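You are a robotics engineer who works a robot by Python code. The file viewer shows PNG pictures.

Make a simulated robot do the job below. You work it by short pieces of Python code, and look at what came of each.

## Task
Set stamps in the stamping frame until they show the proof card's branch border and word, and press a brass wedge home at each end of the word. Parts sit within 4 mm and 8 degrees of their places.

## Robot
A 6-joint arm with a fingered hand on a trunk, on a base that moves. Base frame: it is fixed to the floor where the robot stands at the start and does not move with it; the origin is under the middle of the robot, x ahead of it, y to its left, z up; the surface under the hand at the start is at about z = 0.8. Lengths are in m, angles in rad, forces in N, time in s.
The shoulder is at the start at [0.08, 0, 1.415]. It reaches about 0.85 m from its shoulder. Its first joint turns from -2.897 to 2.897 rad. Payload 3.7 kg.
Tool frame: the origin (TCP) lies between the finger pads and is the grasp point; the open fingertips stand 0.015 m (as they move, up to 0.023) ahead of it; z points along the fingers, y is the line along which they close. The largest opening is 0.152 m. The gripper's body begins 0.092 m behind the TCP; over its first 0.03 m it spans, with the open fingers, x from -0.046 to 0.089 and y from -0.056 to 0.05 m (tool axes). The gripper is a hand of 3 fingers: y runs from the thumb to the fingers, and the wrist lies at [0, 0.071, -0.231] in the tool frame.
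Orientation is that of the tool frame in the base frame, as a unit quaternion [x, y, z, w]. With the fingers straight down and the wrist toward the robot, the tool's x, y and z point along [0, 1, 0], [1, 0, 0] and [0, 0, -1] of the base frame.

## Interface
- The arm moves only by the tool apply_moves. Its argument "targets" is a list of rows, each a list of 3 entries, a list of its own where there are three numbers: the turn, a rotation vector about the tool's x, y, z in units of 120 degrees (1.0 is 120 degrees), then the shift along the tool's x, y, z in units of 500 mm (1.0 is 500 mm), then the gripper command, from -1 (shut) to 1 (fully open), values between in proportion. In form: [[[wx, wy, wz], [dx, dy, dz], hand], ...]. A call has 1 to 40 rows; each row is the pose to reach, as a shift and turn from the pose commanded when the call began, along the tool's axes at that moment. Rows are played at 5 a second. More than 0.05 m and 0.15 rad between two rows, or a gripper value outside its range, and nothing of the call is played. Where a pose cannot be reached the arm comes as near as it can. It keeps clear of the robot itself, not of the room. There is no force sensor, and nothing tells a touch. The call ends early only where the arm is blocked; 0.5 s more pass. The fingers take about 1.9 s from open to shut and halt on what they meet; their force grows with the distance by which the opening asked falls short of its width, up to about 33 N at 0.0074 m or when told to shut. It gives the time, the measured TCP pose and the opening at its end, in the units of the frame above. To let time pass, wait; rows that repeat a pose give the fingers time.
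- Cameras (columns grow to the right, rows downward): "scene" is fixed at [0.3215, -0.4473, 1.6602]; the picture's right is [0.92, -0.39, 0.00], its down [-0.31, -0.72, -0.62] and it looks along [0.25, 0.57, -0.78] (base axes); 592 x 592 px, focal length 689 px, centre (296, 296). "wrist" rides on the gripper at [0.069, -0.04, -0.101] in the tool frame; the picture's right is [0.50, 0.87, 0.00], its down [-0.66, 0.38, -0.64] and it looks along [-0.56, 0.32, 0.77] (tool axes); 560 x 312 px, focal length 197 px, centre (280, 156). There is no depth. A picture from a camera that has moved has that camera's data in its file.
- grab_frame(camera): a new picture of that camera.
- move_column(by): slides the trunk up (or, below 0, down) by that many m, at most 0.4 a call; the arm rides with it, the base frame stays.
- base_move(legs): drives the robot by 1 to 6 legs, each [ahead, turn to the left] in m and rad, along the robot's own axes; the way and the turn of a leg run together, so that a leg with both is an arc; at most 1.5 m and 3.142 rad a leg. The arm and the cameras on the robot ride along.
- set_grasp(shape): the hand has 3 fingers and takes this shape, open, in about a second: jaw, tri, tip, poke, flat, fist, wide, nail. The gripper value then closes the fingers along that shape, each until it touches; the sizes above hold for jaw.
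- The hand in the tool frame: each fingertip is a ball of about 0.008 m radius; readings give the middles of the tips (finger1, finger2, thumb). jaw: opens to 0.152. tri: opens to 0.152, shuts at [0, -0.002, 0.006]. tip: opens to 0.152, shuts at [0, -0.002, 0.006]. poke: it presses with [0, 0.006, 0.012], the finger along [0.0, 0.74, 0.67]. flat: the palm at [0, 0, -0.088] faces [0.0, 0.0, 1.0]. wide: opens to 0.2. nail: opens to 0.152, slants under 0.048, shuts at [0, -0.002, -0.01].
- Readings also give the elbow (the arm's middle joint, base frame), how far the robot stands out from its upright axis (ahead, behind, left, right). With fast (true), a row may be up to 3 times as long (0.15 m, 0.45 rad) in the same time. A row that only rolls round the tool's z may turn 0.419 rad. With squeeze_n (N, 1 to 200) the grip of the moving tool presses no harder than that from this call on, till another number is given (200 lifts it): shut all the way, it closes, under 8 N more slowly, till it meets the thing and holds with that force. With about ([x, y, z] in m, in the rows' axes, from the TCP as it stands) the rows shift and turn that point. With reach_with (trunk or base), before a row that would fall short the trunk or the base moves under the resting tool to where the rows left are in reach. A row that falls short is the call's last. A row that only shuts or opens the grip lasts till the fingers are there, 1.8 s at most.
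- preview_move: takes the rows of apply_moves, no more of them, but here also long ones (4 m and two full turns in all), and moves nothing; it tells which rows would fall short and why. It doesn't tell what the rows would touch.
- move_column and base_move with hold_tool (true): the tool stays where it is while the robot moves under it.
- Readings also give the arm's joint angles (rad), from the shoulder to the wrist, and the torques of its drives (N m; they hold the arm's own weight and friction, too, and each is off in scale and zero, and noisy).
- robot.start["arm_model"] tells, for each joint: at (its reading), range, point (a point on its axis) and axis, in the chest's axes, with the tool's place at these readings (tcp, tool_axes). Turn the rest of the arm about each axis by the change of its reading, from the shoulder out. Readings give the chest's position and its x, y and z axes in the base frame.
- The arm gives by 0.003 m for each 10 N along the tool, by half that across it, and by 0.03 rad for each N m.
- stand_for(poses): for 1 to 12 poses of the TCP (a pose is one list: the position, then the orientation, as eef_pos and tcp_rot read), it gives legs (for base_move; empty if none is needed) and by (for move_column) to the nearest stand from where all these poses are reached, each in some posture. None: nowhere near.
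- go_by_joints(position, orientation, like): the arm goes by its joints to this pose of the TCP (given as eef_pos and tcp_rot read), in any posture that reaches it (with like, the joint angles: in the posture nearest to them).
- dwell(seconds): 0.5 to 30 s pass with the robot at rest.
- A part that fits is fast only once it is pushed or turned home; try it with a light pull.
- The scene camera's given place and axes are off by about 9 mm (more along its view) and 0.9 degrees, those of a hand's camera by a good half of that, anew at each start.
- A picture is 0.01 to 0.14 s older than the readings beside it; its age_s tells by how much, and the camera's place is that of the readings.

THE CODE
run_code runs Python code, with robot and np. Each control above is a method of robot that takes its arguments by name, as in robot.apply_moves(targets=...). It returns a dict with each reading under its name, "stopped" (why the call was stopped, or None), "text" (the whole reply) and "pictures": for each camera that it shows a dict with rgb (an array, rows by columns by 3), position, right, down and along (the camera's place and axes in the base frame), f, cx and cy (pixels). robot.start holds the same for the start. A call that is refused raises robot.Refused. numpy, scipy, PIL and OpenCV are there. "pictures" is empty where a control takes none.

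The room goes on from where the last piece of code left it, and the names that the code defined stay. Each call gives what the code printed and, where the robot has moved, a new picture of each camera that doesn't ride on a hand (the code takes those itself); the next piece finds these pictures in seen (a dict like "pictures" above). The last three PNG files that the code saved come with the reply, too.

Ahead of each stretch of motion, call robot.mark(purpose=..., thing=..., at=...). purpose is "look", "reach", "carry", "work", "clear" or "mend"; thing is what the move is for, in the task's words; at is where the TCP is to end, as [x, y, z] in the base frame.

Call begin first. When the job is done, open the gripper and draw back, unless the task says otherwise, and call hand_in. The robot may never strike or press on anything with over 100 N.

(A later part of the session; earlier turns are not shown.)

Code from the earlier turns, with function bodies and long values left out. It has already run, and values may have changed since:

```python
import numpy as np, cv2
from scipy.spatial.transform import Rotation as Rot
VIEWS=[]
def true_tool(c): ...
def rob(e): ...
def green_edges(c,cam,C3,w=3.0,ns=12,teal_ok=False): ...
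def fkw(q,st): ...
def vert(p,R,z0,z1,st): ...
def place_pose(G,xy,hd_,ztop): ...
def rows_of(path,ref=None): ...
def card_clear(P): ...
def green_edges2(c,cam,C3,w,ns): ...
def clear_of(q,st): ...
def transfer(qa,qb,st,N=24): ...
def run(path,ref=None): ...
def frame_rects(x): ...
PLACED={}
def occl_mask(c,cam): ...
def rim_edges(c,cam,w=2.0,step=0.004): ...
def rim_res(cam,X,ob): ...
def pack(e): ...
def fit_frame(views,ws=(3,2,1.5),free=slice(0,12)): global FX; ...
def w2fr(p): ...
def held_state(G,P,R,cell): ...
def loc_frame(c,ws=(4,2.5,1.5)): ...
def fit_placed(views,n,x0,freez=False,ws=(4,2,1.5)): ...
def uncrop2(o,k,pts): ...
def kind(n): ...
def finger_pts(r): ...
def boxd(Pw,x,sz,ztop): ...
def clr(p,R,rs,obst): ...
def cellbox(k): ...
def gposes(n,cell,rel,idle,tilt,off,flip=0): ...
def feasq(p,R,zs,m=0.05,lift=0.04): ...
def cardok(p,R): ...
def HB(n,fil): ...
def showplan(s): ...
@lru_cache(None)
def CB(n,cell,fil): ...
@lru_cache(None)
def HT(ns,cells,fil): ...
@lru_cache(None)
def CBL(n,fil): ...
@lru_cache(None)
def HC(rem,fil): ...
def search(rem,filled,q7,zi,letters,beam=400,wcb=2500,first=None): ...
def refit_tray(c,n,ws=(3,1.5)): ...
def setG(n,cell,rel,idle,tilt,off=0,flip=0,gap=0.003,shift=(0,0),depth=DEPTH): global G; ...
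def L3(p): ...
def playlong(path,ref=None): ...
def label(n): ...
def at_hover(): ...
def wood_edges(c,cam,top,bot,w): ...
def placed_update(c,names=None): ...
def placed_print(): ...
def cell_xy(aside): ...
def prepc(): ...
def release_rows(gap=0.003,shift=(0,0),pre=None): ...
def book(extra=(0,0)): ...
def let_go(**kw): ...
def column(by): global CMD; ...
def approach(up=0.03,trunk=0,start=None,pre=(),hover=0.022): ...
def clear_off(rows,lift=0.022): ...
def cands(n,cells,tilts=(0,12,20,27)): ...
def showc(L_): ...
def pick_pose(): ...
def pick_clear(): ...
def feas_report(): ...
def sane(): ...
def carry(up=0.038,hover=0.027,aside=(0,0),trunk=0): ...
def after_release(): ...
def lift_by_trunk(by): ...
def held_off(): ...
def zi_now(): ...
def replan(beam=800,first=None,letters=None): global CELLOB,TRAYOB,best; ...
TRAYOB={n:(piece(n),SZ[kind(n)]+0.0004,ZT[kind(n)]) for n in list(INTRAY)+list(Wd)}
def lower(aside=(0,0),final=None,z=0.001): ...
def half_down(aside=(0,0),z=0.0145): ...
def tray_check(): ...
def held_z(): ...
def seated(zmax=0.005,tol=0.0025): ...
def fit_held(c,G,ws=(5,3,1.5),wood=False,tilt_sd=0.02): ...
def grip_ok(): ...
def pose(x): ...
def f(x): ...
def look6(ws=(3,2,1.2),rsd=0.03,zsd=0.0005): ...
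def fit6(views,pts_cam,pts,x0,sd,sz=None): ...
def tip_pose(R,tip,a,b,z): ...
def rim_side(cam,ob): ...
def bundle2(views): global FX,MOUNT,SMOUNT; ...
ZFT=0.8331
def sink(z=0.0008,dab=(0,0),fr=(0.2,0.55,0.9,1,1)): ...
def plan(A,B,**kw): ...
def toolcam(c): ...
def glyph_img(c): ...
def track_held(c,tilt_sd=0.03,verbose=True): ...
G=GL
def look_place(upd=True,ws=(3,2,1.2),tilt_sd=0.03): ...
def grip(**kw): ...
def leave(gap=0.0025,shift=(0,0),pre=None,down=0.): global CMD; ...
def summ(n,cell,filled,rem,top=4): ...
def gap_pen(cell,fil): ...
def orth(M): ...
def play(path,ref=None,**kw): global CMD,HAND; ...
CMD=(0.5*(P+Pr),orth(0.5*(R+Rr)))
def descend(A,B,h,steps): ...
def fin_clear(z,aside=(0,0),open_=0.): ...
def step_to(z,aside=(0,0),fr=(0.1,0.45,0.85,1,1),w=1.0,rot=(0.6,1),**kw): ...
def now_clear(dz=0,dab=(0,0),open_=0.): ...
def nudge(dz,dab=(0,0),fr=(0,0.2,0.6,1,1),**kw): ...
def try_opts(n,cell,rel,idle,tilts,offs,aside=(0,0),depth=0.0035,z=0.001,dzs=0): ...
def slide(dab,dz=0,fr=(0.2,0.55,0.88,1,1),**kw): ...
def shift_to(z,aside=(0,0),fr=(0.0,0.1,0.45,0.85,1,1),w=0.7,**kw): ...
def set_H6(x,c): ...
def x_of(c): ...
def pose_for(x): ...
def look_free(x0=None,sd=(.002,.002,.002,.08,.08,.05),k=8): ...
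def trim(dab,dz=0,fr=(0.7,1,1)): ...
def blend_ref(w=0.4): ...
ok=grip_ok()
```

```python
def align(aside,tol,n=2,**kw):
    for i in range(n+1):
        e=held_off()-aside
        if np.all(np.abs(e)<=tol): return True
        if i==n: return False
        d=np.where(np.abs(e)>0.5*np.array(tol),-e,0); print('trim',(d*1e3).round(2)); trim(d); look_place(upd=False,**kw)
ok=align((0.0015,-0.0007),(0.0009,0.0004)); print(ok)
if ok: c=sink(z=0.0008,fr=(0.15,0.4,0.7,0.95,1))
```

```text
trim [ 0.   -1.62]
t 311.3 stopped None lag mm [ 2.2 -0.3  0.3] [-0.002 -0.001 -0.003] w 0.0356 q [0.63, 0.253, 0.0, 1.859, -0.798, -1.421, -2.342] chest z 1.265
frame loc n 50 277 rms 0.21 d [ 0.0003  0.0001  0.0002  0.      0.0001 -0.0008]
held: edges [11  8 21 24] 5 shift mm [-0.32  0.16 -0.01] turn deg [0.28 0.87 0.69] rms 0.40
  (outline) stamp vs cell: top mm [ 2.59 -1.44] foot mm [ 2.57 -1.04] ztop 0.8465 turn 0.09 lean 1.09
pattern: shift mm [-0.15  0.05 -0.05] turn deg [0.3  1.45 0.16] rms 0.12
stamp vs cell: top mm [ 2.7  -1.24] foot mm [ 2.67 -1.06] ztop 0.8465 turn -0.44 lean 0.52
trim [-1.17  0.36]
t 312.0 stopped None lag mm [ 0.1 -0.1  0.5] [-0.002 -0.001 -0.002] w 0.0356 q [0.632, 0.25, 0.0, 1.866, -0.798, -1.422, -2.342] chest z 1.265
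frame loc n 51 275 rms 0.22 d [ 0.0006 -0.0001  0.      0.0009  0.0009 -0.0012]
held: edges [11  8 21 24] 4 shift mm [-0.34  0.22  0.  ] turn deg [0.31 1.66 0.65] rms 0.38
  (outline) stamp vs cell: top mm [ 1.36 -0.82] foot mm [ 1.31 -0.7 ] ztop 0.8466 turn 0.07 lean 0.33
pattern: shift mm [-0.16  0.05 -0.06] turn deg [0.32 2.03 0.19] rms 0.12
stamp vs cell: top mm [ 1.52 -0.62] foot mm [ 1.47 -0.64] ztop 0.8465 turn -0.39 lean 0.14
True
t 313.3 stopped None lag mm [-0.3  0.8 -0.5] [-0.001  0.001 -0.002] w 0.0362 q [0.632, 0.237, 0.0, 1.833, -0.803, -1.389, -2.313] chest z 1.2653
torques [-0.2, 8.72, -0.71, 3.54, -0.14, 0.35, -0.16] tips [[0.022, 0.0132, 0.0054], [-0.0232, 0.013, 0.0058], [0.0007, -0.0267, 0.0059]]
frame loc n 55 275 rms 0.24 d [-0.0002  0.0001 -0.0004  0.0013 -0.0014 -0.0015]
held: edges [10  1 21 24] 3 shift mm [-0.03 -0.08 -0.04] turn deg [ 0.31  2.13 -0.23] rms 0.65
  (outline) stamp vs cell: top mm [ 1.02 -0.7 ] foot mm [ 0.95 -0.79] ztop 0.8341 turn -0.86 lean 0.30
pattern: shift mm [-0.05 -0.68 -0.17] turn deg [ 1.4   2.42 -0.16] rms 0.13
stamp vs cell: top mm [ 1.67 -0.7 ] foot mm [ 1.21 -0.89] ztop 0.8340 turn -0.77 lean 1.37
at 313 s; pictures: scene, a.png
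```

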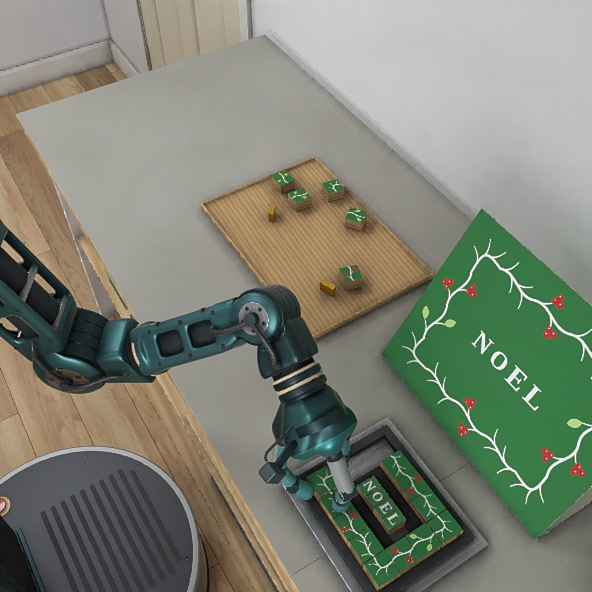

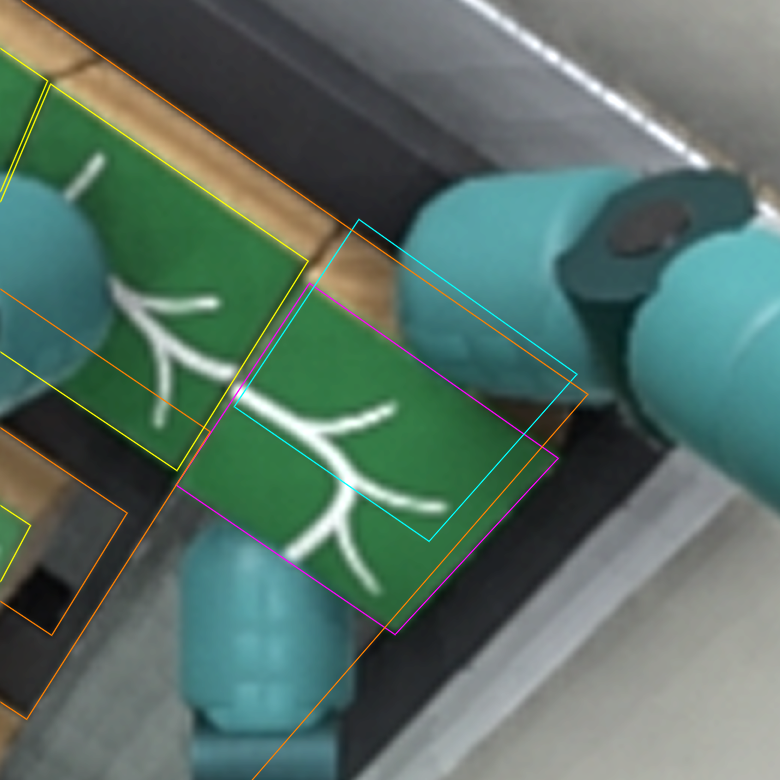

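```python
c=leave(gap=0.003,pre=(-0.002,0.0003),down=-0.0004)
x6,_=fit6([VIEWS[-1]],None,None,np.r_[w2fr(PLACED['C3']),ZFT,0,0,0],np.array([.002,.002,.003,.1,.1,.05]))
setG('C1','TL',270,'th',22,depth=0.0032); tray_check(); feas_report()
```

```text
t 315.3 stopped None lag mm [ 1.2 -1.   0.4] [-0.001  0.001 -0.002] w 0.0459 q [0.635, 0.255, 0.0, 1.888, -0.792, -1.438, -2.365] chest z 1.264
frame loc n 52 296 rms 0.25 d [-0.0001 -0.0001  0.0007  0.0002  0.0005 -0.0019]
C3 at frame mm [-47.81  64.14] turn 1.01 z 0.8331 edges [[19, 7, 1, 17]] rms 0.46
placed: N(-0.1,1.7,0.6) O(-0.1,1.4,0.4) C2(0.1,0.4,0.1) E(0.2,1.6,-0.0) C4(0.7,0.5,-0.1) B3(-0.5,0.4,0.4) F2(-0.9,0.4,-0.1) L(0.4,1.9,0.0) B1(0.2,-0.2,0.3) B4(-0.0,0.4,0.1) P2(0.8,0.3,-0.0) P1(0.2,1.0,0.5) P4(0.0,-0.5,0.0) P3(-0.4,-0.9,0.3) C3(0.4,-0.5,1.0)
pose mm [-47.47  64.11] z 0.8327 deg [1.1 1.4 1.1] [[23, 12, 0, 21]] rms 0.30
[(-32.2, 79.9, 0.8326), (-63.3, 79.4, 0.8334), (-62.7, 48.3, 0.8328), (-31.6, 48.9, 0.832)]
[(-32.7, 80.4, 0.8112), (-63.8, 79.8, 0.8119), (-63.3, 48.7, 0.8113), (-32.2, 49.3, 0.8105)]
not fully seen in place: {}
pick 0 ([-0.29, 0.68, 0.0, 1.03, -0.63, -0.79, -2.42], True, [0.233, 0.793, 1.021])
pick 0.04 ([-0.29, 0.69, 0.0, 1.16, -0.56, -0.91, -2.53], True, [0.233, 0.833, 1.024])
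place 0 ([0.49, 0.45, 0.0, 1.48, -0.94, -1.36, -2.11], True, [0.06, 0.798, 0.971])
place 0.04 ([0.49, 0.48, 0.0, 1.58, -0.92, -1.44, -2.22], True, [0.08, 0.838, 0.977])
tray {} frame {'P3': 3.5}
at 315 s; pictures: scene, b.png
```

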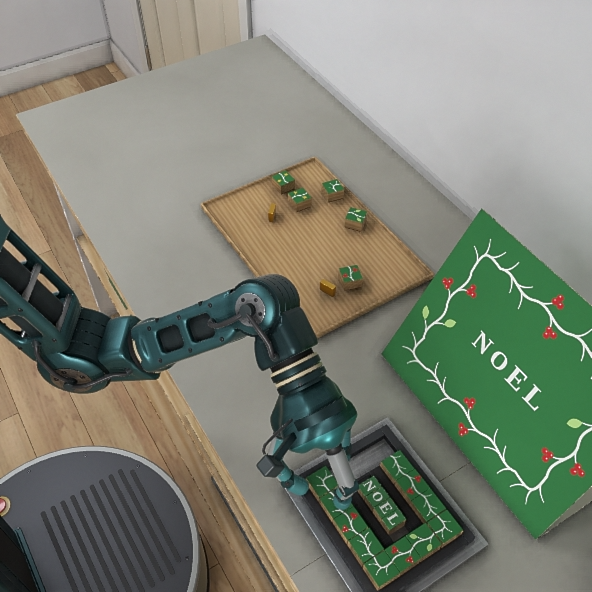

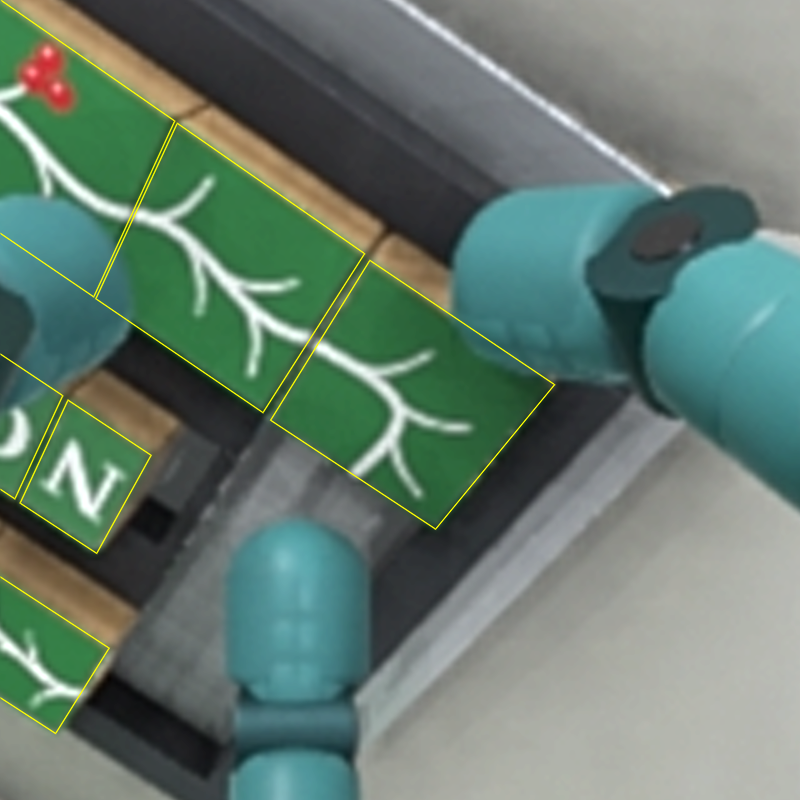

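```python
G['depth']=0.0034
c=approach(up=0.008); print(sane(),pick_clear())
```

```text
plan rows 17 card 0.044 low(mid) 0.829 elbow 0.943 bad [] qend [-0.29  0.69  0.    1.11 -0.58 -0.85 -2.49]
t 319.0 stopped None lag mm [ 3.5 -2.  -1.9] [-0.004 -0.002 -0.001] w 0.0457 q [-0.283, 0.689, 0.0, 1.093, -0.579, -0.843, -2.487] chest z 1.2641
localize n 136 rms 0.39 d [ 0.0002  0.0003 -0.0003  0.0001 -0.0021  0.0015]
C1 refit mm [-0.01 -0.2 ] deg 0.07 edges [20 20  3 17] rms 0.43
hover offset mm [ 2.6 -2.1 20.5] rot [ 0.003   0.0029 -0.001 ]
True {}
at 319 s; pictures: scene, a.png
```

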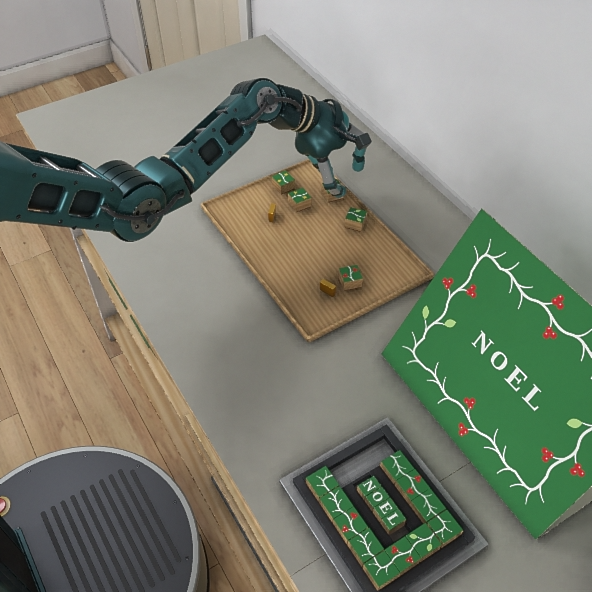

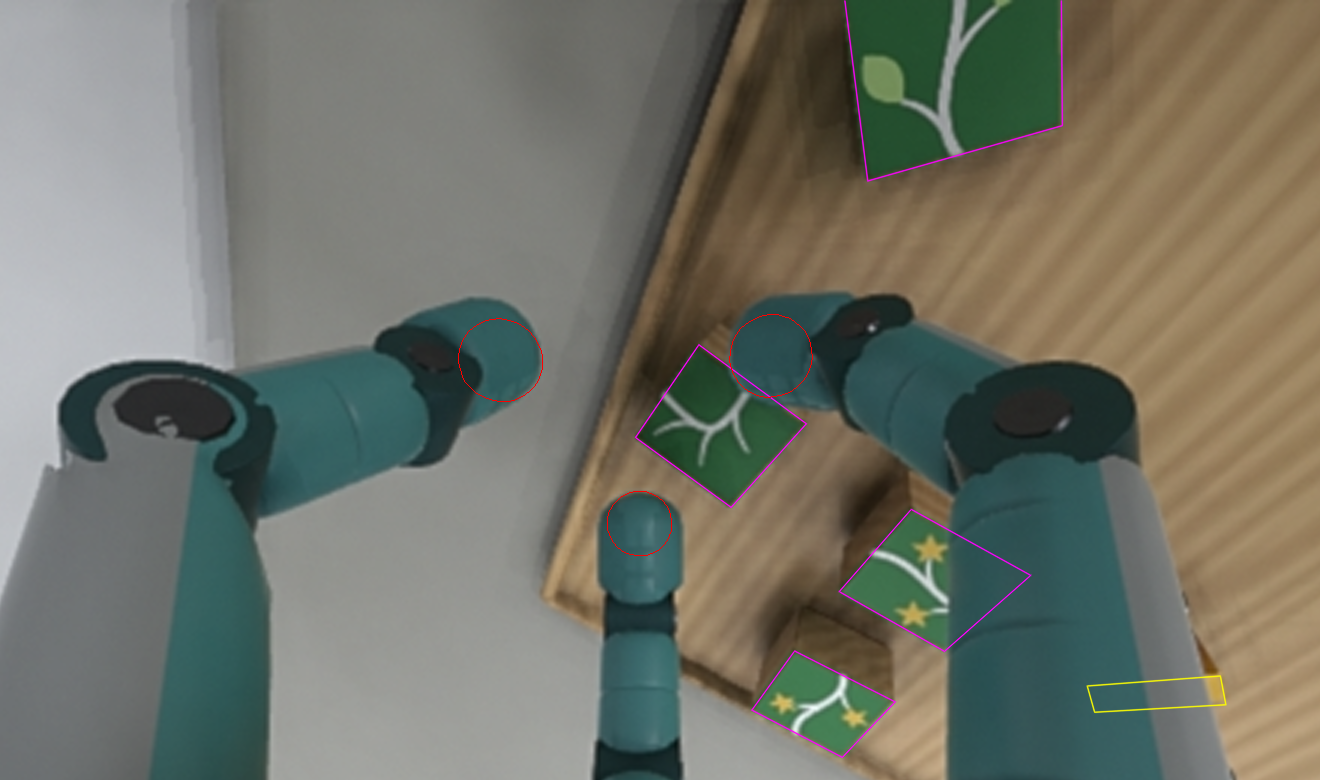

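```python
def blend_ref(w=None):
    P,R=true_tool(VIEWS[-1])
    if w is None: w=float(np.interp(np.linalg.norm(P-CMD[0]),[0.0015,0.003],[0.4,0.75]))
    return CMD[0]+w*(P-CMD[0]),CMD[1]@Rot.from_rotvec(w*Rot.from_matrix(CMD[1].T@R).as_rotvec()).as_matrix()
c=grip(squeeze_n=14)
ok=grip_ok(); print(ok)
if ok: c=carry(hover=0.026,aside=(-0.002,0.0))
```

```text
t 321.3 stopped None lag mm [ 1.1 -0.9 -1.2] [0.003 0.    0.004] w 0.036 q [-0.293, 0.674, 0.0, 1.042, -0.634, -0.789, -2.421] chest z 1.2641
localize n 89 rms 0.29 d [ 0.0003  0.0004  0.0001 -0.001  -0.0004  0.0016]
grip err mm [-1.   0.7 -0.3] [-0.0008 -0.0034 -0.0023] tips [[0.0229, 0.0121, 0.0059], [-0.0227, 0.012, 0.0062], [-0.0005, -0.0235, 0.0051]]
held: edges [24 11 21 24] 0 shift mm [ 1.02 -0.8  -0.22] turn deg [0.16 0.24 0.43] rms 0.50
True
plan rows 18 card 0.045 low(mid) 0.834 elbow 0.973 bad [] qend [ 0.48  0.46  0.    1.55 -0.94 -1.42 -2.17]
t 325.5 stopped None lag mm [-0.8  0.2  2.9] [ 0.004  0.002 -0.002] w 0.0343 q [0.48, 0.456, 0.0, 1.56, -0.941, -1.421, -2.176] chest z 1.2641
frame loc n 21 241 rms 0.24 d [ 0.0002 -0.     -0.0003  0.001  -0.0008  0.0002]
held: edges [24 13 10 24] 4 shift mm [ 0.02 -0.3  -0.18] turn deg [ 0.84  0.82 -0.23] rms 0.55
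  (outline) stamp vs cell: top mm [-2.26  0.63] foot mm [-2.62  0.86] ztop 0.8609 turn -0.19 lean 1.17
pattern: shift mm [-0.05 -0.41  0.07] turn deg [ 0.88  0.12 -0.34] rms 0.13
stamp vs cell: top mm [-2.38  0.52] foot mm [-2.48  0.76] ztop 0.8612 turn -0.30 lean 0.73
placed: N(-0.2,1.4,0.4) O(-0.0,1.4,0.3) C2(0.1,0.6,0.0) E(0.2,1.6,-0.0) C4(0.7,0.5,-0.1) B3(-0.5,0.4,0.4) F2(-0.9,0.4,-0.0) L(0.1,1.9,0.1) B1(0.2,-0.2,0.3) B4(-0.0,0.4,0.1) P2(0.8,0.3,-0.0) P1(0.2,1.0,0.4) P4(0.0,-0.5,0.0) P3(-0.4,-0.9,0.1) C3(0.4,-0.5,0.9)
at 326 s; pictures: scene, b.png, a.png
```

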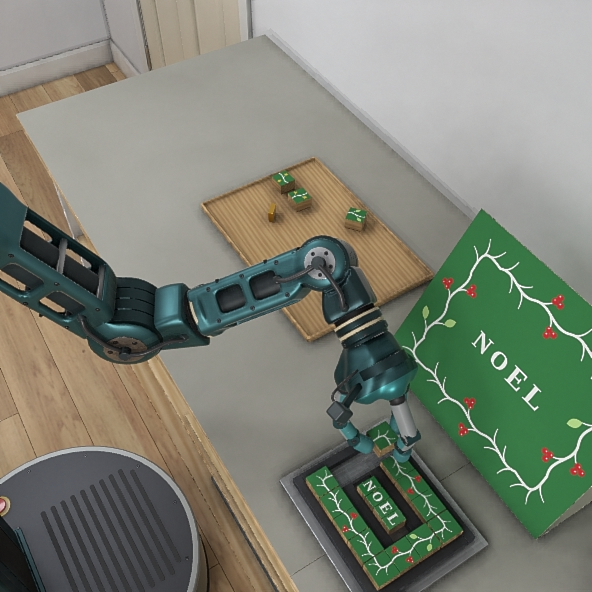

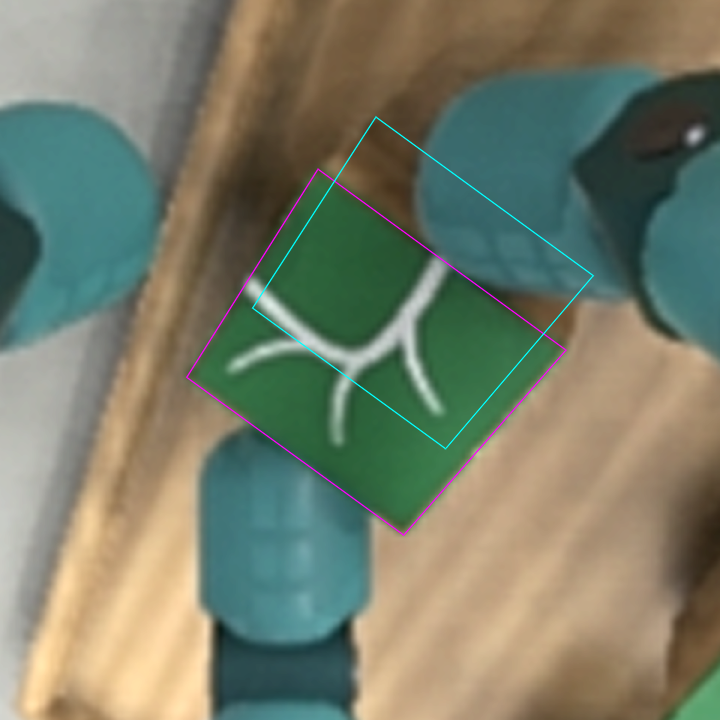

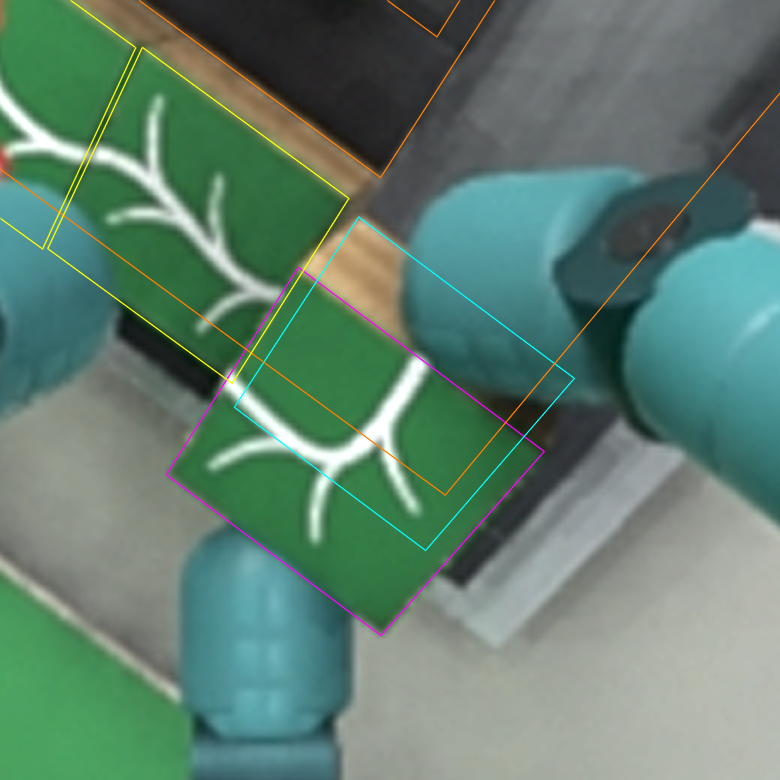

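```python
c=step_to(0.0132,aside=(-0.002,-0.0005),fr=(0.05,0.3,0.7,0.95,1),w=0.3)
ok=held_z()>ZFT+0.0108 and align((-0.002,-0.0007),(0.0013,0.00045)); print(ok)
if ok: c=sink(z=0.0012,fr=(0.15,0.4,0.7,0.95,1))
```

```text
t 326.9 stopped None lag mm [ 0.3  1.1 -0.3] [0.001 0.004 0.003] w 0.0354 q [0.476, 0.44, 0.0, 1.52, -0.958, -1.382, -2.124] chest z 1.264
frame loc n 28 233 rms 0.23 d [-0.0002 -0.0008  0.0001  0.001  -0.0005 -0.0001]
held: edges [24 13  6 24] 4 shift mm [-0.22 -0.02  0.06] turn deg [ 0.37 -0.3  -0.41] rms 0.35
  (outline) stamp vs cell: top mm [-1.79  0.38] foot mm [-1.69  0.17] ztop 0.8458 turn -0.34 lean 0.65
pattern: shift mm [-0.35 -0.21  0.25] turn deg [ 0.17 -0.39 -0.54] rms 0.12
stamp vs cell: top mm [-1.93  0.21] foot mm [-1.8  -0.08] ztop 0.8460 turn -0.47 lean 0.87
trim [ 0.   -0.62]
t 327.6 stopped None lag mm [0.2 0.3 0.5] [0.001 0.003 0.002] w 0.0346 q [0.478, 0.442, 0.0, 1.515, -0.958, -1.379, -2.122] chest z 1.2641
frame loc n 26 231 rms 0.23 d [-0.0004 -0.0008  0.0006  0.0007 -0.0007 -0.0006]
held: edges [24 13  6 24] 4 shift mm [ 0.27 -0.1  -0.09] turn deg [0.69 0.79 0.  ] rms 0.50
  (outline) stamp vs cell: top mm [-0.99 -1.14] foot mm [-1.28 -1.22] ztop 0.8456 turn 0.09 lean 0.82
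pattern: shift mm [ 0.2  -0.29  0.2 ] turn deg [1.07 0.02 0.07] rms 0.14
stamp vs cell: top mm [-1.11 -1.34] foot mm [-1.11 -1.29] ztop 0.8459 turn 0.16 lean 0.15
trim [-0.89  0.59]
t 328.5 stopped None lag mm [ 0.8  0.5 -1.2] [0.001 0.002 0.002] w 0.0338 q [0.478, 0.436, 0.0, 1.524, -0.958, -1.381, -2.124] chest z 1.2641
frame loc n 28 241 rms 0.21 d [ 0.0002 -0.0004 -0.0001  0.0005 -0.0001 -0.0002]
held: edges [24 10  5 24] 4 shift mm [-0.46 -0.39 -0.04] turn deg [-0.34  0.23 -0.76] rms 0.59
  (outline) stamp vs cell: top mm [-3.11 -0.33] foot mm [-3.18 -0.79] ztop 0.8453 turn -0.70 lean 1.27
pattern: shift mm [-0.01 -0.49  0.1 ] turn deg [ 1.6   0.49 -0.68] rms 0.13
stamp vs cell: top mm [-2.65 -0.55] foot mm [-2.8 -0.3] ztop 0.8454 turn -0.62 lean 0.81
True
t 330.0 stopped None lag mm [-1.   0.5  1. ] [0.001 0.002 0.001] w 0.035 q [0.478, 0.426, 0.0, 1.501, -0.963, -1.361, -2.098] chest z 1.2641
torques [-0.5, 11.51, -0.82, 4.73, -0.53, 0.46, -0.18] tips [[0.0233, 0.0134, 0.0062], [-0.0219, 0.0125, 0.0063], [-0.0004, -0.0259, 0.0058]]
frame loc n 27 245 rms 0.20 d [-0.     -0.0003  0.0001  0.0002 -0.0005 -0.    ]
held: edges [24 14 16 24] 6 shift mm [-0.17  0.02  0.  ] turn deg [-1.18 -0.13 -0.56] rms 0.37
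  (outline) stamp vs cell: top mm [-3.82  0.13] foot mm [-3.77 -0.63] ztop 0.8356 turn -0.47 lean 2.10
pattern: shift mm [-0.39 -0.26  0.3 ] turn deg [-0.8  -0.18 -0.64] rms 0.13
stamp vs cell: top mm [-4.05 -0.16] foot mm [-3.99 -0.79] ztop 0.8359 turn -0.55 lean 1.73
at 330 s; pictures: scene, a.png
```

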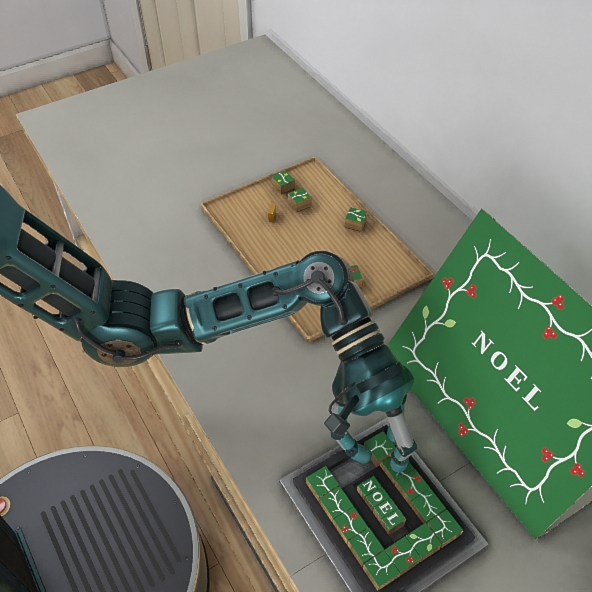

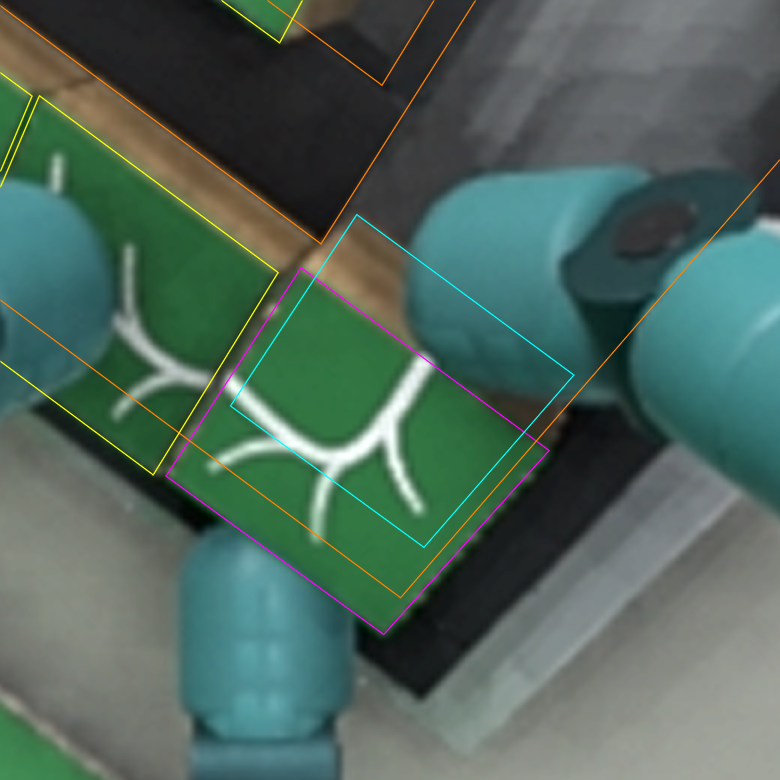

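```python
c=slide((0.0046,0),dz=-0.0012,fr=(0.3,0.75,1,1))
```

```text
t 331.0 stopped None lag mm [-0.2  0.2  1.9] [0.001 0.001 0.001] w 0.035 q [0.473, 0.438, 0.0, 1.478, -0.969, -1.36, -2.086] chest z 1.2641
torques [-0.93, 11.26, -0.7, 4.37, -0.14, 0.48, -0.14] tips [[0.0233, 0.0134, 0.0062], [-0.0219, 0.0125, 0.0063], [-0.0004, -0.0259, 0.0058]]
frame loc n 27 223 rms 0.23 d [ 0.0003 -0.0006  0.0002  0.0007 -0.0001 -0.0005]
held: edges [24 12 21 23] 5 shift mm [-0.36 -0.16  0.04] turn deg [-2.36  0.16 -0.05] rms 0.42
  (outline) stamp vs cell: top mm [0.4  0.57] foot mm [ 0.34 -0.62] ztop 0.8351 turn 0.05 lean 3.27
pattern: shift mm [-0.54 -0.38  0.27] turn deg [-2.73  0.11 -0.25] rms 0.13
stamp vs cell: top mm [0.21 0.37] foot mm [ 0.16 -0.96] ztop 0.8353 turn -0.15 lean 3.64
at 331 s; pictures: scene, a.png
```

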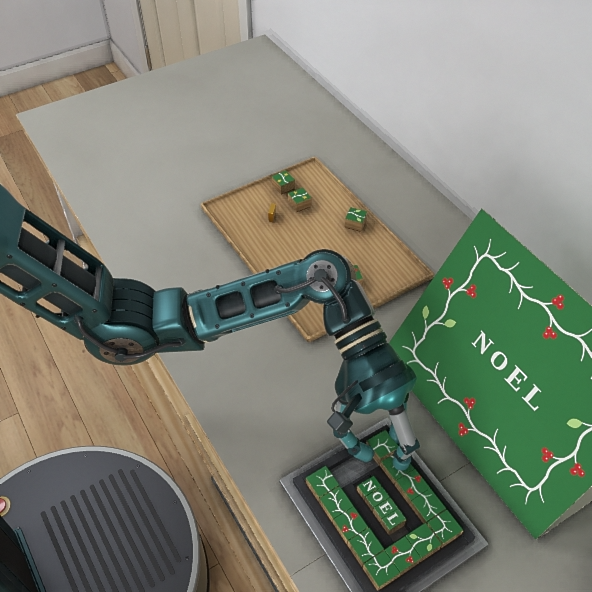

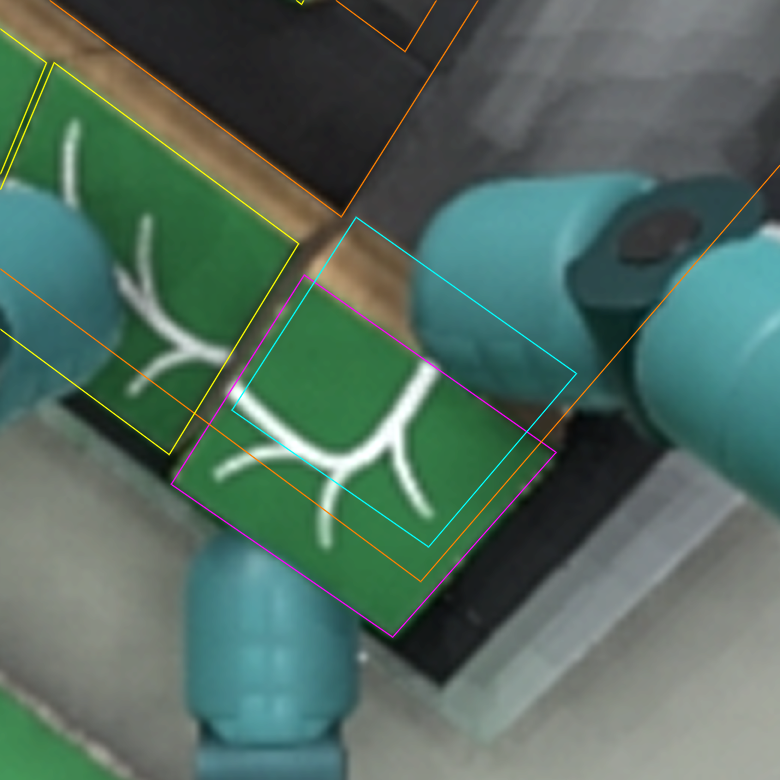

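```python
c=leave(gap=0.003,shift=(0,-0.0012))
x6,_=fit6([VIEWS[-1]],None,None,np.r_[w2fr(PLACED['C1']),ZFT,0,0,0],np.array([.002,.002,.003,.1,.1,.05]))
replan(100)
try_opts('B2','L1',180,'f1',(14,20,24),(-0.004,-0.002,0),aside=(0.0,0.0))
try_opts('F1','L2',0,'th',(20,24),(-0.005,-0.003),aside=(0.0,0.0))
```

```text
t 332.4 stopped None lag mm [-1.1  0.4  1.3] [0.    0.001 0.001] w 0.0443 q [0.475, 0.452, 0.0, 1.527, -0.956, -1.393, -2.138] chest z 1.264
frame loc n 29 257 rms 0.23 d [-0.0001 -0.0002  0.0006 -0.0001 -0.0008  0.0001]
C1 at frame mm [48.32 64.26] turn -0.18 z 0.8331 edges [[17, 5, 2, 20]] rms 0.28
placed: N(-0.3,1.4,0.3) O(-0.0,1.4,0.2) C2(0.2,0.8,-0.1) E(0.2,1.6,0.0) C4(0.7,0.5,-0.1) B3(-0.5,0.4,0.4) F2(-0.8,0.4,-0.1) L(0.1,1.9,0.1) B1(0.2,-0.2,0.3) B4(-0.0,0.4,0.1) P2(0.8,0.3,-0.0) P1(0.3,1.0,0.4) P4(0.0,-0.5,0.0) P3(-0.4,-1.0,0.0) C3(0.3,-0.6,0.9) C1(0.1,-0.3,-0.2)
pose mm [49.06 64.41] z 0.8315 deg [-0.4 -1.3 -0.2] [[20, 7, 4, 24]] rms 0.20
[(64.7, 79.9, 0.8318), (33.6, 80.0, 0.8311), (33.5, 48.9, 0.8313), (64.5, 48.8, 0.832)]
[(65.1, 79.8, 0.8103), (34.0, 79.9, 0.8096), (33.9, 48.8, 0.8098), (65.0, 48.7, 0.8105)]
cost 78.3
B2 -> L1  flip   0 rel 180 idle f1 tilt 12 off -4  q7 2.8 -> -2.9 trunk 1.26 1.26  clear 4.0 0.5
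F1 -> L2  flip   0 rel   0 idle th tilt 27 off  0  q7 -1.8 -> 2.0 trunk 1.26 1.26  clear 4.0 -2.5
W1 -> wL  flip   0 rel 270 idle f1 tilt 12 off  0  q7 2.0 -> 1.8 trunk 1.26 1.26  clear 4.0 -4.0
W2 -> wR  flip 180 rel  90 idle f2 tilt 12 off  0  q7 1.6 -> 2.7 trunk 1.32 1.32  clear 4.0 -4.0
B2 L1 180 f1 t 14 o -0.004 [True, True, True, True] [np.float64(2.79), np.float64(-2.89)] {} {'N': 0.1, 'P3': -0.2}
B2 L1 180 f1 t 14 o -0.002 [True, True, True, True] [np.float64(2.78), np.float64(-2.89)] {} {'N': -1.6, 'P3': 1.4}
B2 L1 180 f1 t 14 o 0 [True, True, True, True] [np.float64(2.78), np.float64(-2.89)] {} {'N': -3.3, 'C3': 1.5}
B2 L1 180 f1 t 20 o -0.004 [True, True, True, True] [np.float64(2.8), np.float64(-2.89)] {} {'N': 0.1, 'P3': -1.2}
B2 L1 180 f1 t 20 o -0.002 [True, True, True, True] [np.float64(2.79), np.float64(-2.9)] {} {'N': -1.7, 'P3': 0.5}
B2 L1 180 f1 t 20 o 0 [True, True, True, True] [np.float64(2.79), np.float64(-2.9)] {} {'N': -3.3, 'P3': 2.2}
B2 L1 180 f1 t 24 o -0.004 [True, True, True, True] [np.float64(2.8), np.float64(-2.89)] {} {'N': 0.0, 'P3': -1.8}
B2 L1 180 f1 t 24 o -0.002 [True, True, True, True] [np.float64(2.8), np.float64(-2.89)] {} {'N': -1.8, 'P3': -0.1}
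B2 L1 180 f1 t 24 o 0 [True, True, True, True] [np.float64(2.8), np.float64(-2.9)] {} {'N': -3.4, 'P3': 1.3}
F1 L2 0 th t 20 o -0.005 [True, True, True, True] [np.float64(-1.69), np.float64(2.22)] {} {'N': 0.5, 'P4': -3.5}
F1 L2 0 th t 20 o -0.003 [True, True, True, True] [np.float64(-1.68), np.float64(2.23)] {} {'N': -1.3, 'P4': -2.2}
F1 L2 0 th t 24 o -0.005 [True, True, True, True] [np.float64(-1.64), np.float64(2.18)] {} {'N': 0.5, 'P4': -4.3}
F1 L2 0 th t 24 o -0.003 [True, True, True, True] [np.float64(-1.63), np.float64(2.18)] {} {'N': -1.3, 'P4': -3.0}
at 332 s; pictures: scene, b.png
```

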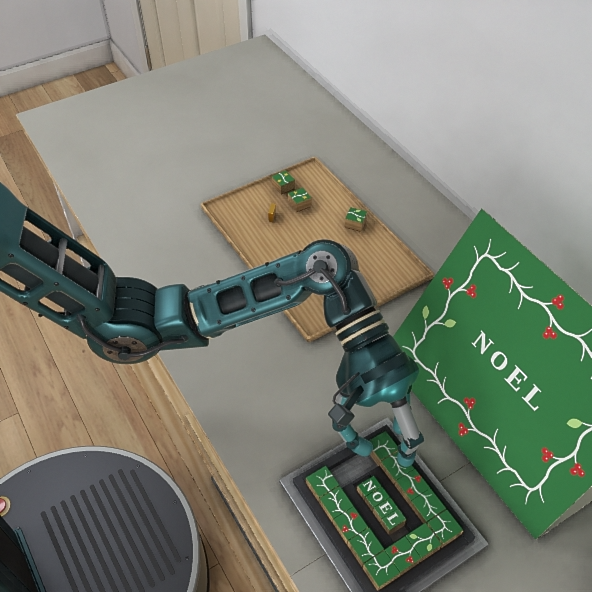

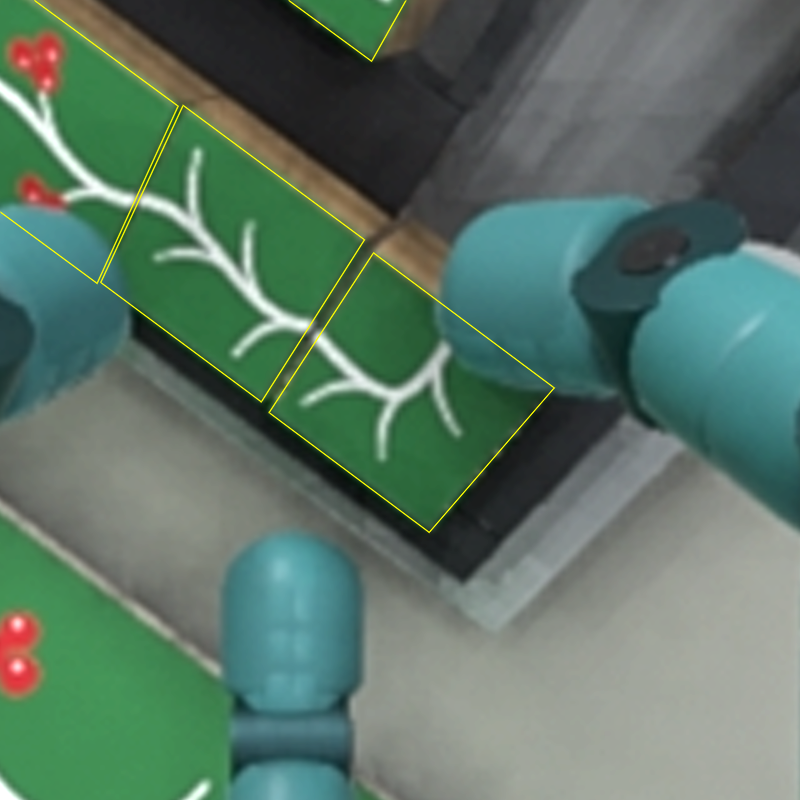

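```python
setG('B2','L1',180,'f1',13,off=-0.0032,depth=0.004); tray_check(); feas_report()
c=approach(up=0.008); print(sane(),pick_clear())
```

```text
not fully seen in place: {'B2': 0}
pick 0 ([0.09, 0.59, 0.0, 1.37, 0.01, -1.35, 2.78], True, [0.07, 0.789, 1.0])
pick 0.04 ([0.09, 0.63, 0.0, 1.46, 0.01, -1.47, 2.78], True, [0.07, 0.829, 1.008])
place 0 ([0.67, 0.55, 0.0, 1.47, -0.37, -1.52, -2.89], True, [0.11, 0.795, 0.991])
place 0.04 ([0.67, 0.59, 0.0, 1.55, -0.37, -1.64, -2.93], True, [0.13, 0.835, 1.001])
tray {} frame {'N': -0.6, 'P3': 0.8, 'C3': 3.6}
plan rows 38 card 0.043 low(mid) 0.825 elbow 0.946 bad [] qend [ 0.09  0.61  0.    1.42  0.01 -1.42  2.78]
t 340.5 stopped None lag mm [-1.2 -0.6  0.2] [ 0.004 -0.002 -0.002] w 0.0443 q [0.094, 0.602, 0.0, 1.435, 0.012, -1.421, 2.78] chest z 1.2641
localize n 60 rms 0.40 d [ 0.0002  0.0004 -0.0005 -0.0014  0.0006  0.0008]
B2 refit mm [ 0.02 -0.02] deg -0.11 edges [12 15 17  9] rms 0.50
hover offset mm [-1.5 -0.4 23.3] rot [ 0.0027 -0.0008  0.0003]
True {}
at 341 s; pictures: scene, a.png
```

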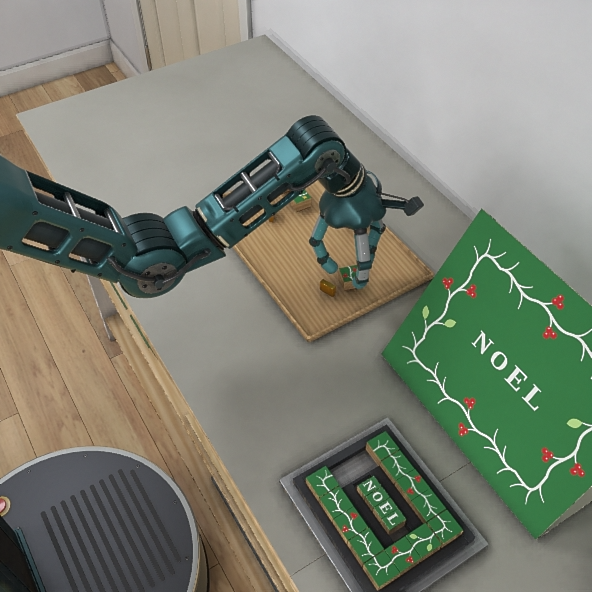

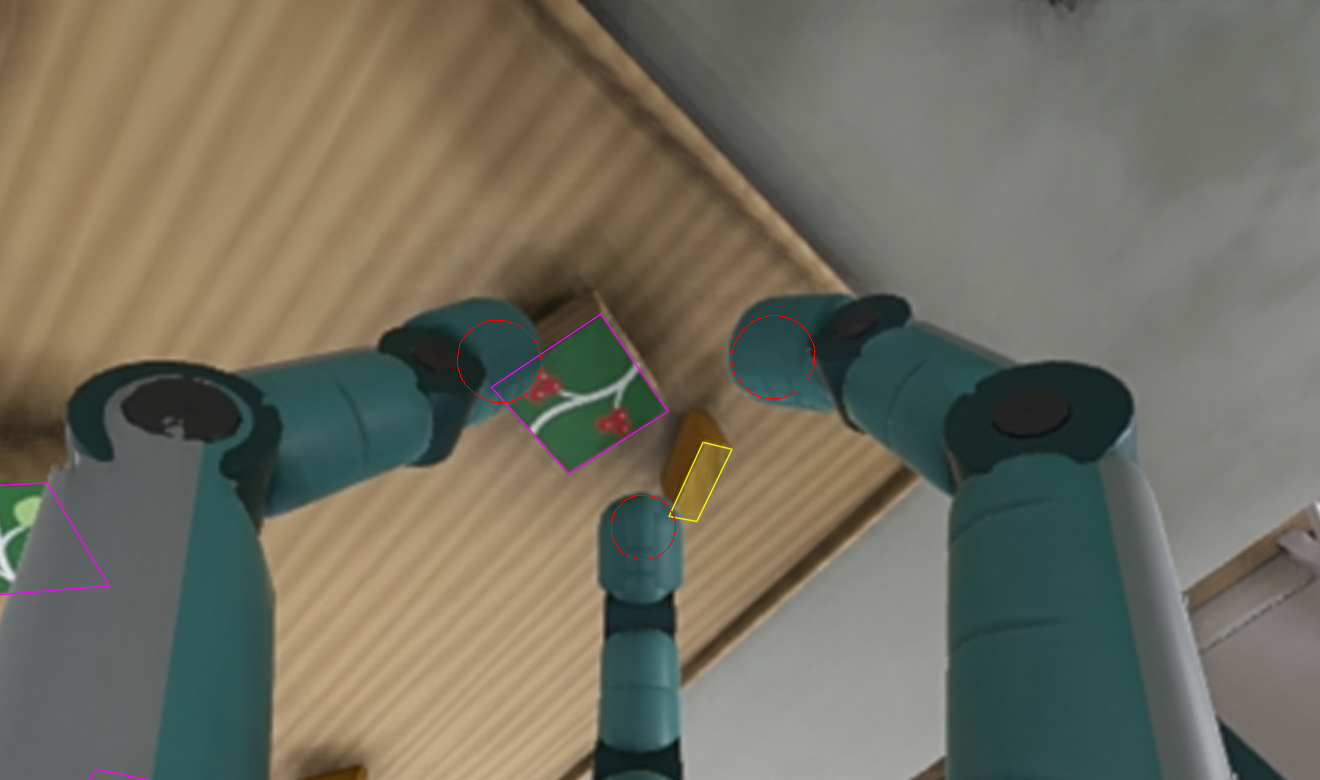

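```python
gp,gR=pick_pose(); cl=clr(gp,gR,(0.012,0.016,0.02,0.025,0.031),{'W2':TRAYOB['W2']}); print(cl)
assert cl['W2']>0.003
c=grip(squeeze_n=12)
ok=grip_ok(); print(ok)
if ok: c=carry(hover=0.027,aside=(-0.004,0.0))
```

```text
{'W2': 0.006732346536969535}
t 342.9 stopped None lag mm [1.1 1.2 1.1] [ 0.003 -0.001 -0.001] w 0.0354 q [0.093, 0.59, 0.0, 1.365, 0.01, -1.339, 2.78] chest z 1.2641
localize n 32 rms 0.40 d [ 0.0005 -0.0003 -0.0002 -0.0005 -0.0001 -0.0002]
grip err mm [ 1.4  0.6 -0. ] [ 0.0019 -0.0028  0.0028] tips [[0.0124, 0.0073, 0.0014], [-0.0202, 0.0125, 0.0054], [0.0, -0.025, 0.0053]]
held: edges [19  0 10 21] 0 shift mm [-1.34 -0.78  0.06] turn deg [ 0.51 -1.9   1.05] rms 0.49
True
plan rows 43 card 0.043 low(mid) 0.827 elbow 0.995 bad [] qend [ 0.65  0.59  0.    1.5  -0.41 -1.6  -2.91]
plan rows 37 card 0.043 low(mid) 0.827 elbow 0.995 bad [] qend [ 0.65  0.59  0.    1.5  -0.41 -1.6  -2.91]
t 350.8 stopped None lag mm [-0.8 -1.   0.3] [ 0.004 -0.001  0.   ] w 0.0349 q [0.656, 0.581, 0.0, 1.499, -0.405, -1.595, -2.906] chest z 1.2641
frame loc n 40 269 rms 0.26 d [-0.0005 -0.0003  0.0007 -0.0004  0.001   0.    ]
held: edges [18 22 12 11] 9 shift mm [-0.47 -0.44 -0.08] turn deg [-0.14 -1.12 -0.76] rms 0.61
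  (outline) stamp vs cell: top mm [-4.89 -0.83] foot mm [-4.42 -0.94] ztop 0.8592 turn -0.67 lean 1.31
pattern: shift mm [-0.17 -0.35 -0.11] turn deg [-0.   -4.55 -0.05] rms 0.28
stamp vs cell: top mm [-4.82 -0.81] foot mm [-3.1  -0.87] ztop 0.8589 turn 0.04 lean 4.70
placed: N(-0.4,1.5,0.3) O(-0.0,1.3,0.3) C2(0.0,0.7,-0.1) E(0.2,1.6,-0.0) C4(0.7,0.5,-0.1) B3(-0.5,0.4,0.4) F2(-0.8,0.4,-0.1) L(0.1,1.9,0.1) B1(0.3,-0.2,0.3) B4(-0.0,0.4,0.1) P2(0.8,0.3,-0.0) P1(0.3,1.0,0.3) P4(-0.3,-0.5,-0.1) P3(-0.4,-1.0,0.0) C3(0.3,-0.5,1.0) C1(0.1,-0.3,-0.2)
at 351 s; pictures: scene, b.png, a.png
```

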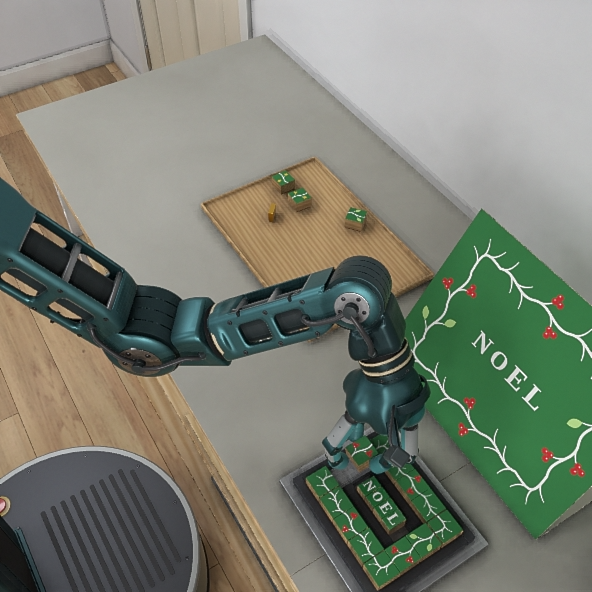

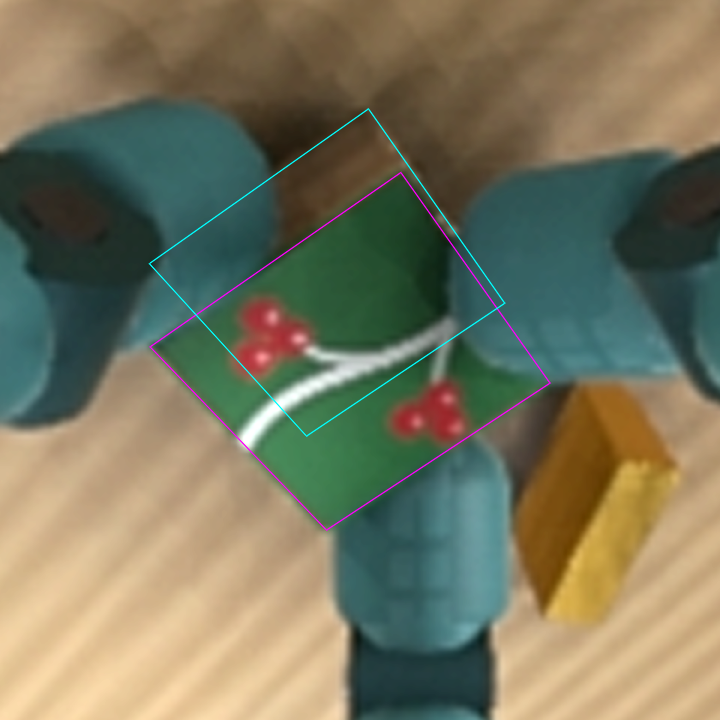

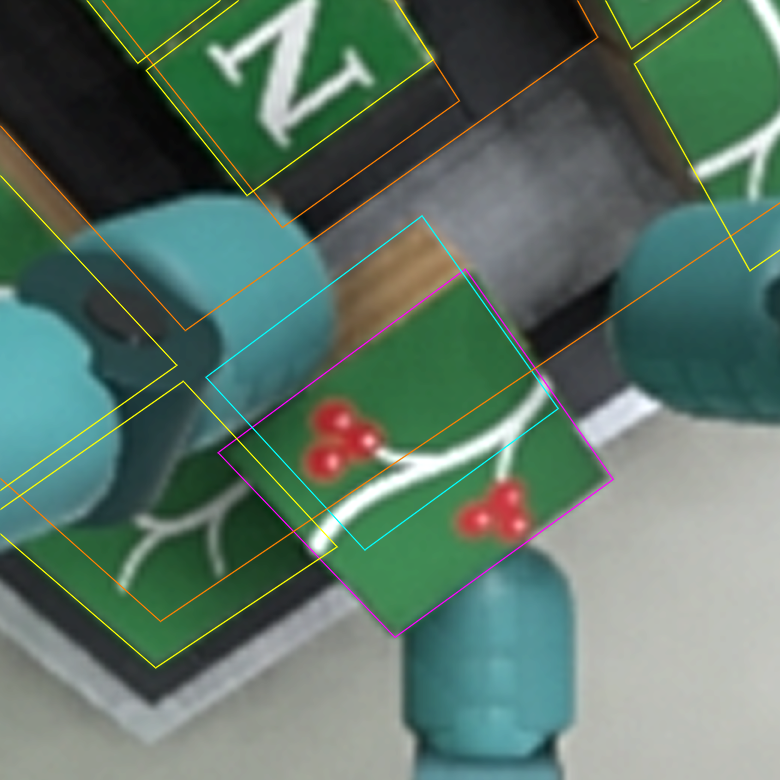

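```python
c,x=look_free(sd=(.002,.002,.0007,.015,.06,.05))
for z in (0.002,0.004): print(fin_clear(z,(-0.001,0)),fin_clear(z,(0.0008,0),0.0015))
```

```text
frame loc n 39 265 rms 0.21 d [-0.0004 -0.0003  0.0007 -0.0003  0.0008 -0.    ]
pose mm [11.17 63.71] z 0.8581 deg [-0.9 -4.8 -1.1] [[18, 21, 24, 12]] rms 0.59
[(27.0, 79.0, 0.8591), (-4.0, 79.5, 0.8566), (-4.6, 48.4, 0.857), (26.4, 47.9, 0.8596)]
[(28.7, 78.6, 0.8377), (-2.2, 79.2, 0.8351), (-2.8, 48.1, 0.8356), (28.1, 47.5, 0.8382)]
stamp vs cell: top mm [-4.83 -0.29] foot mm [-3.09 -0.65] ztop 0.8581 turn -1.03 lean 4.85
tips [(-20.3, 64.1, 0.8646), (16.8, 85.7, 0.855), (16.6, 40.7, 0.8559)]
{'N': 0.5, 'P3': -0.1} {'N': 2.4, 'P3': -2.5}
{'N': 0.5, 'P3': 0.9} {'N': 2.4, 'P3': -1.2}
at 351 s; pictures: a.png
```

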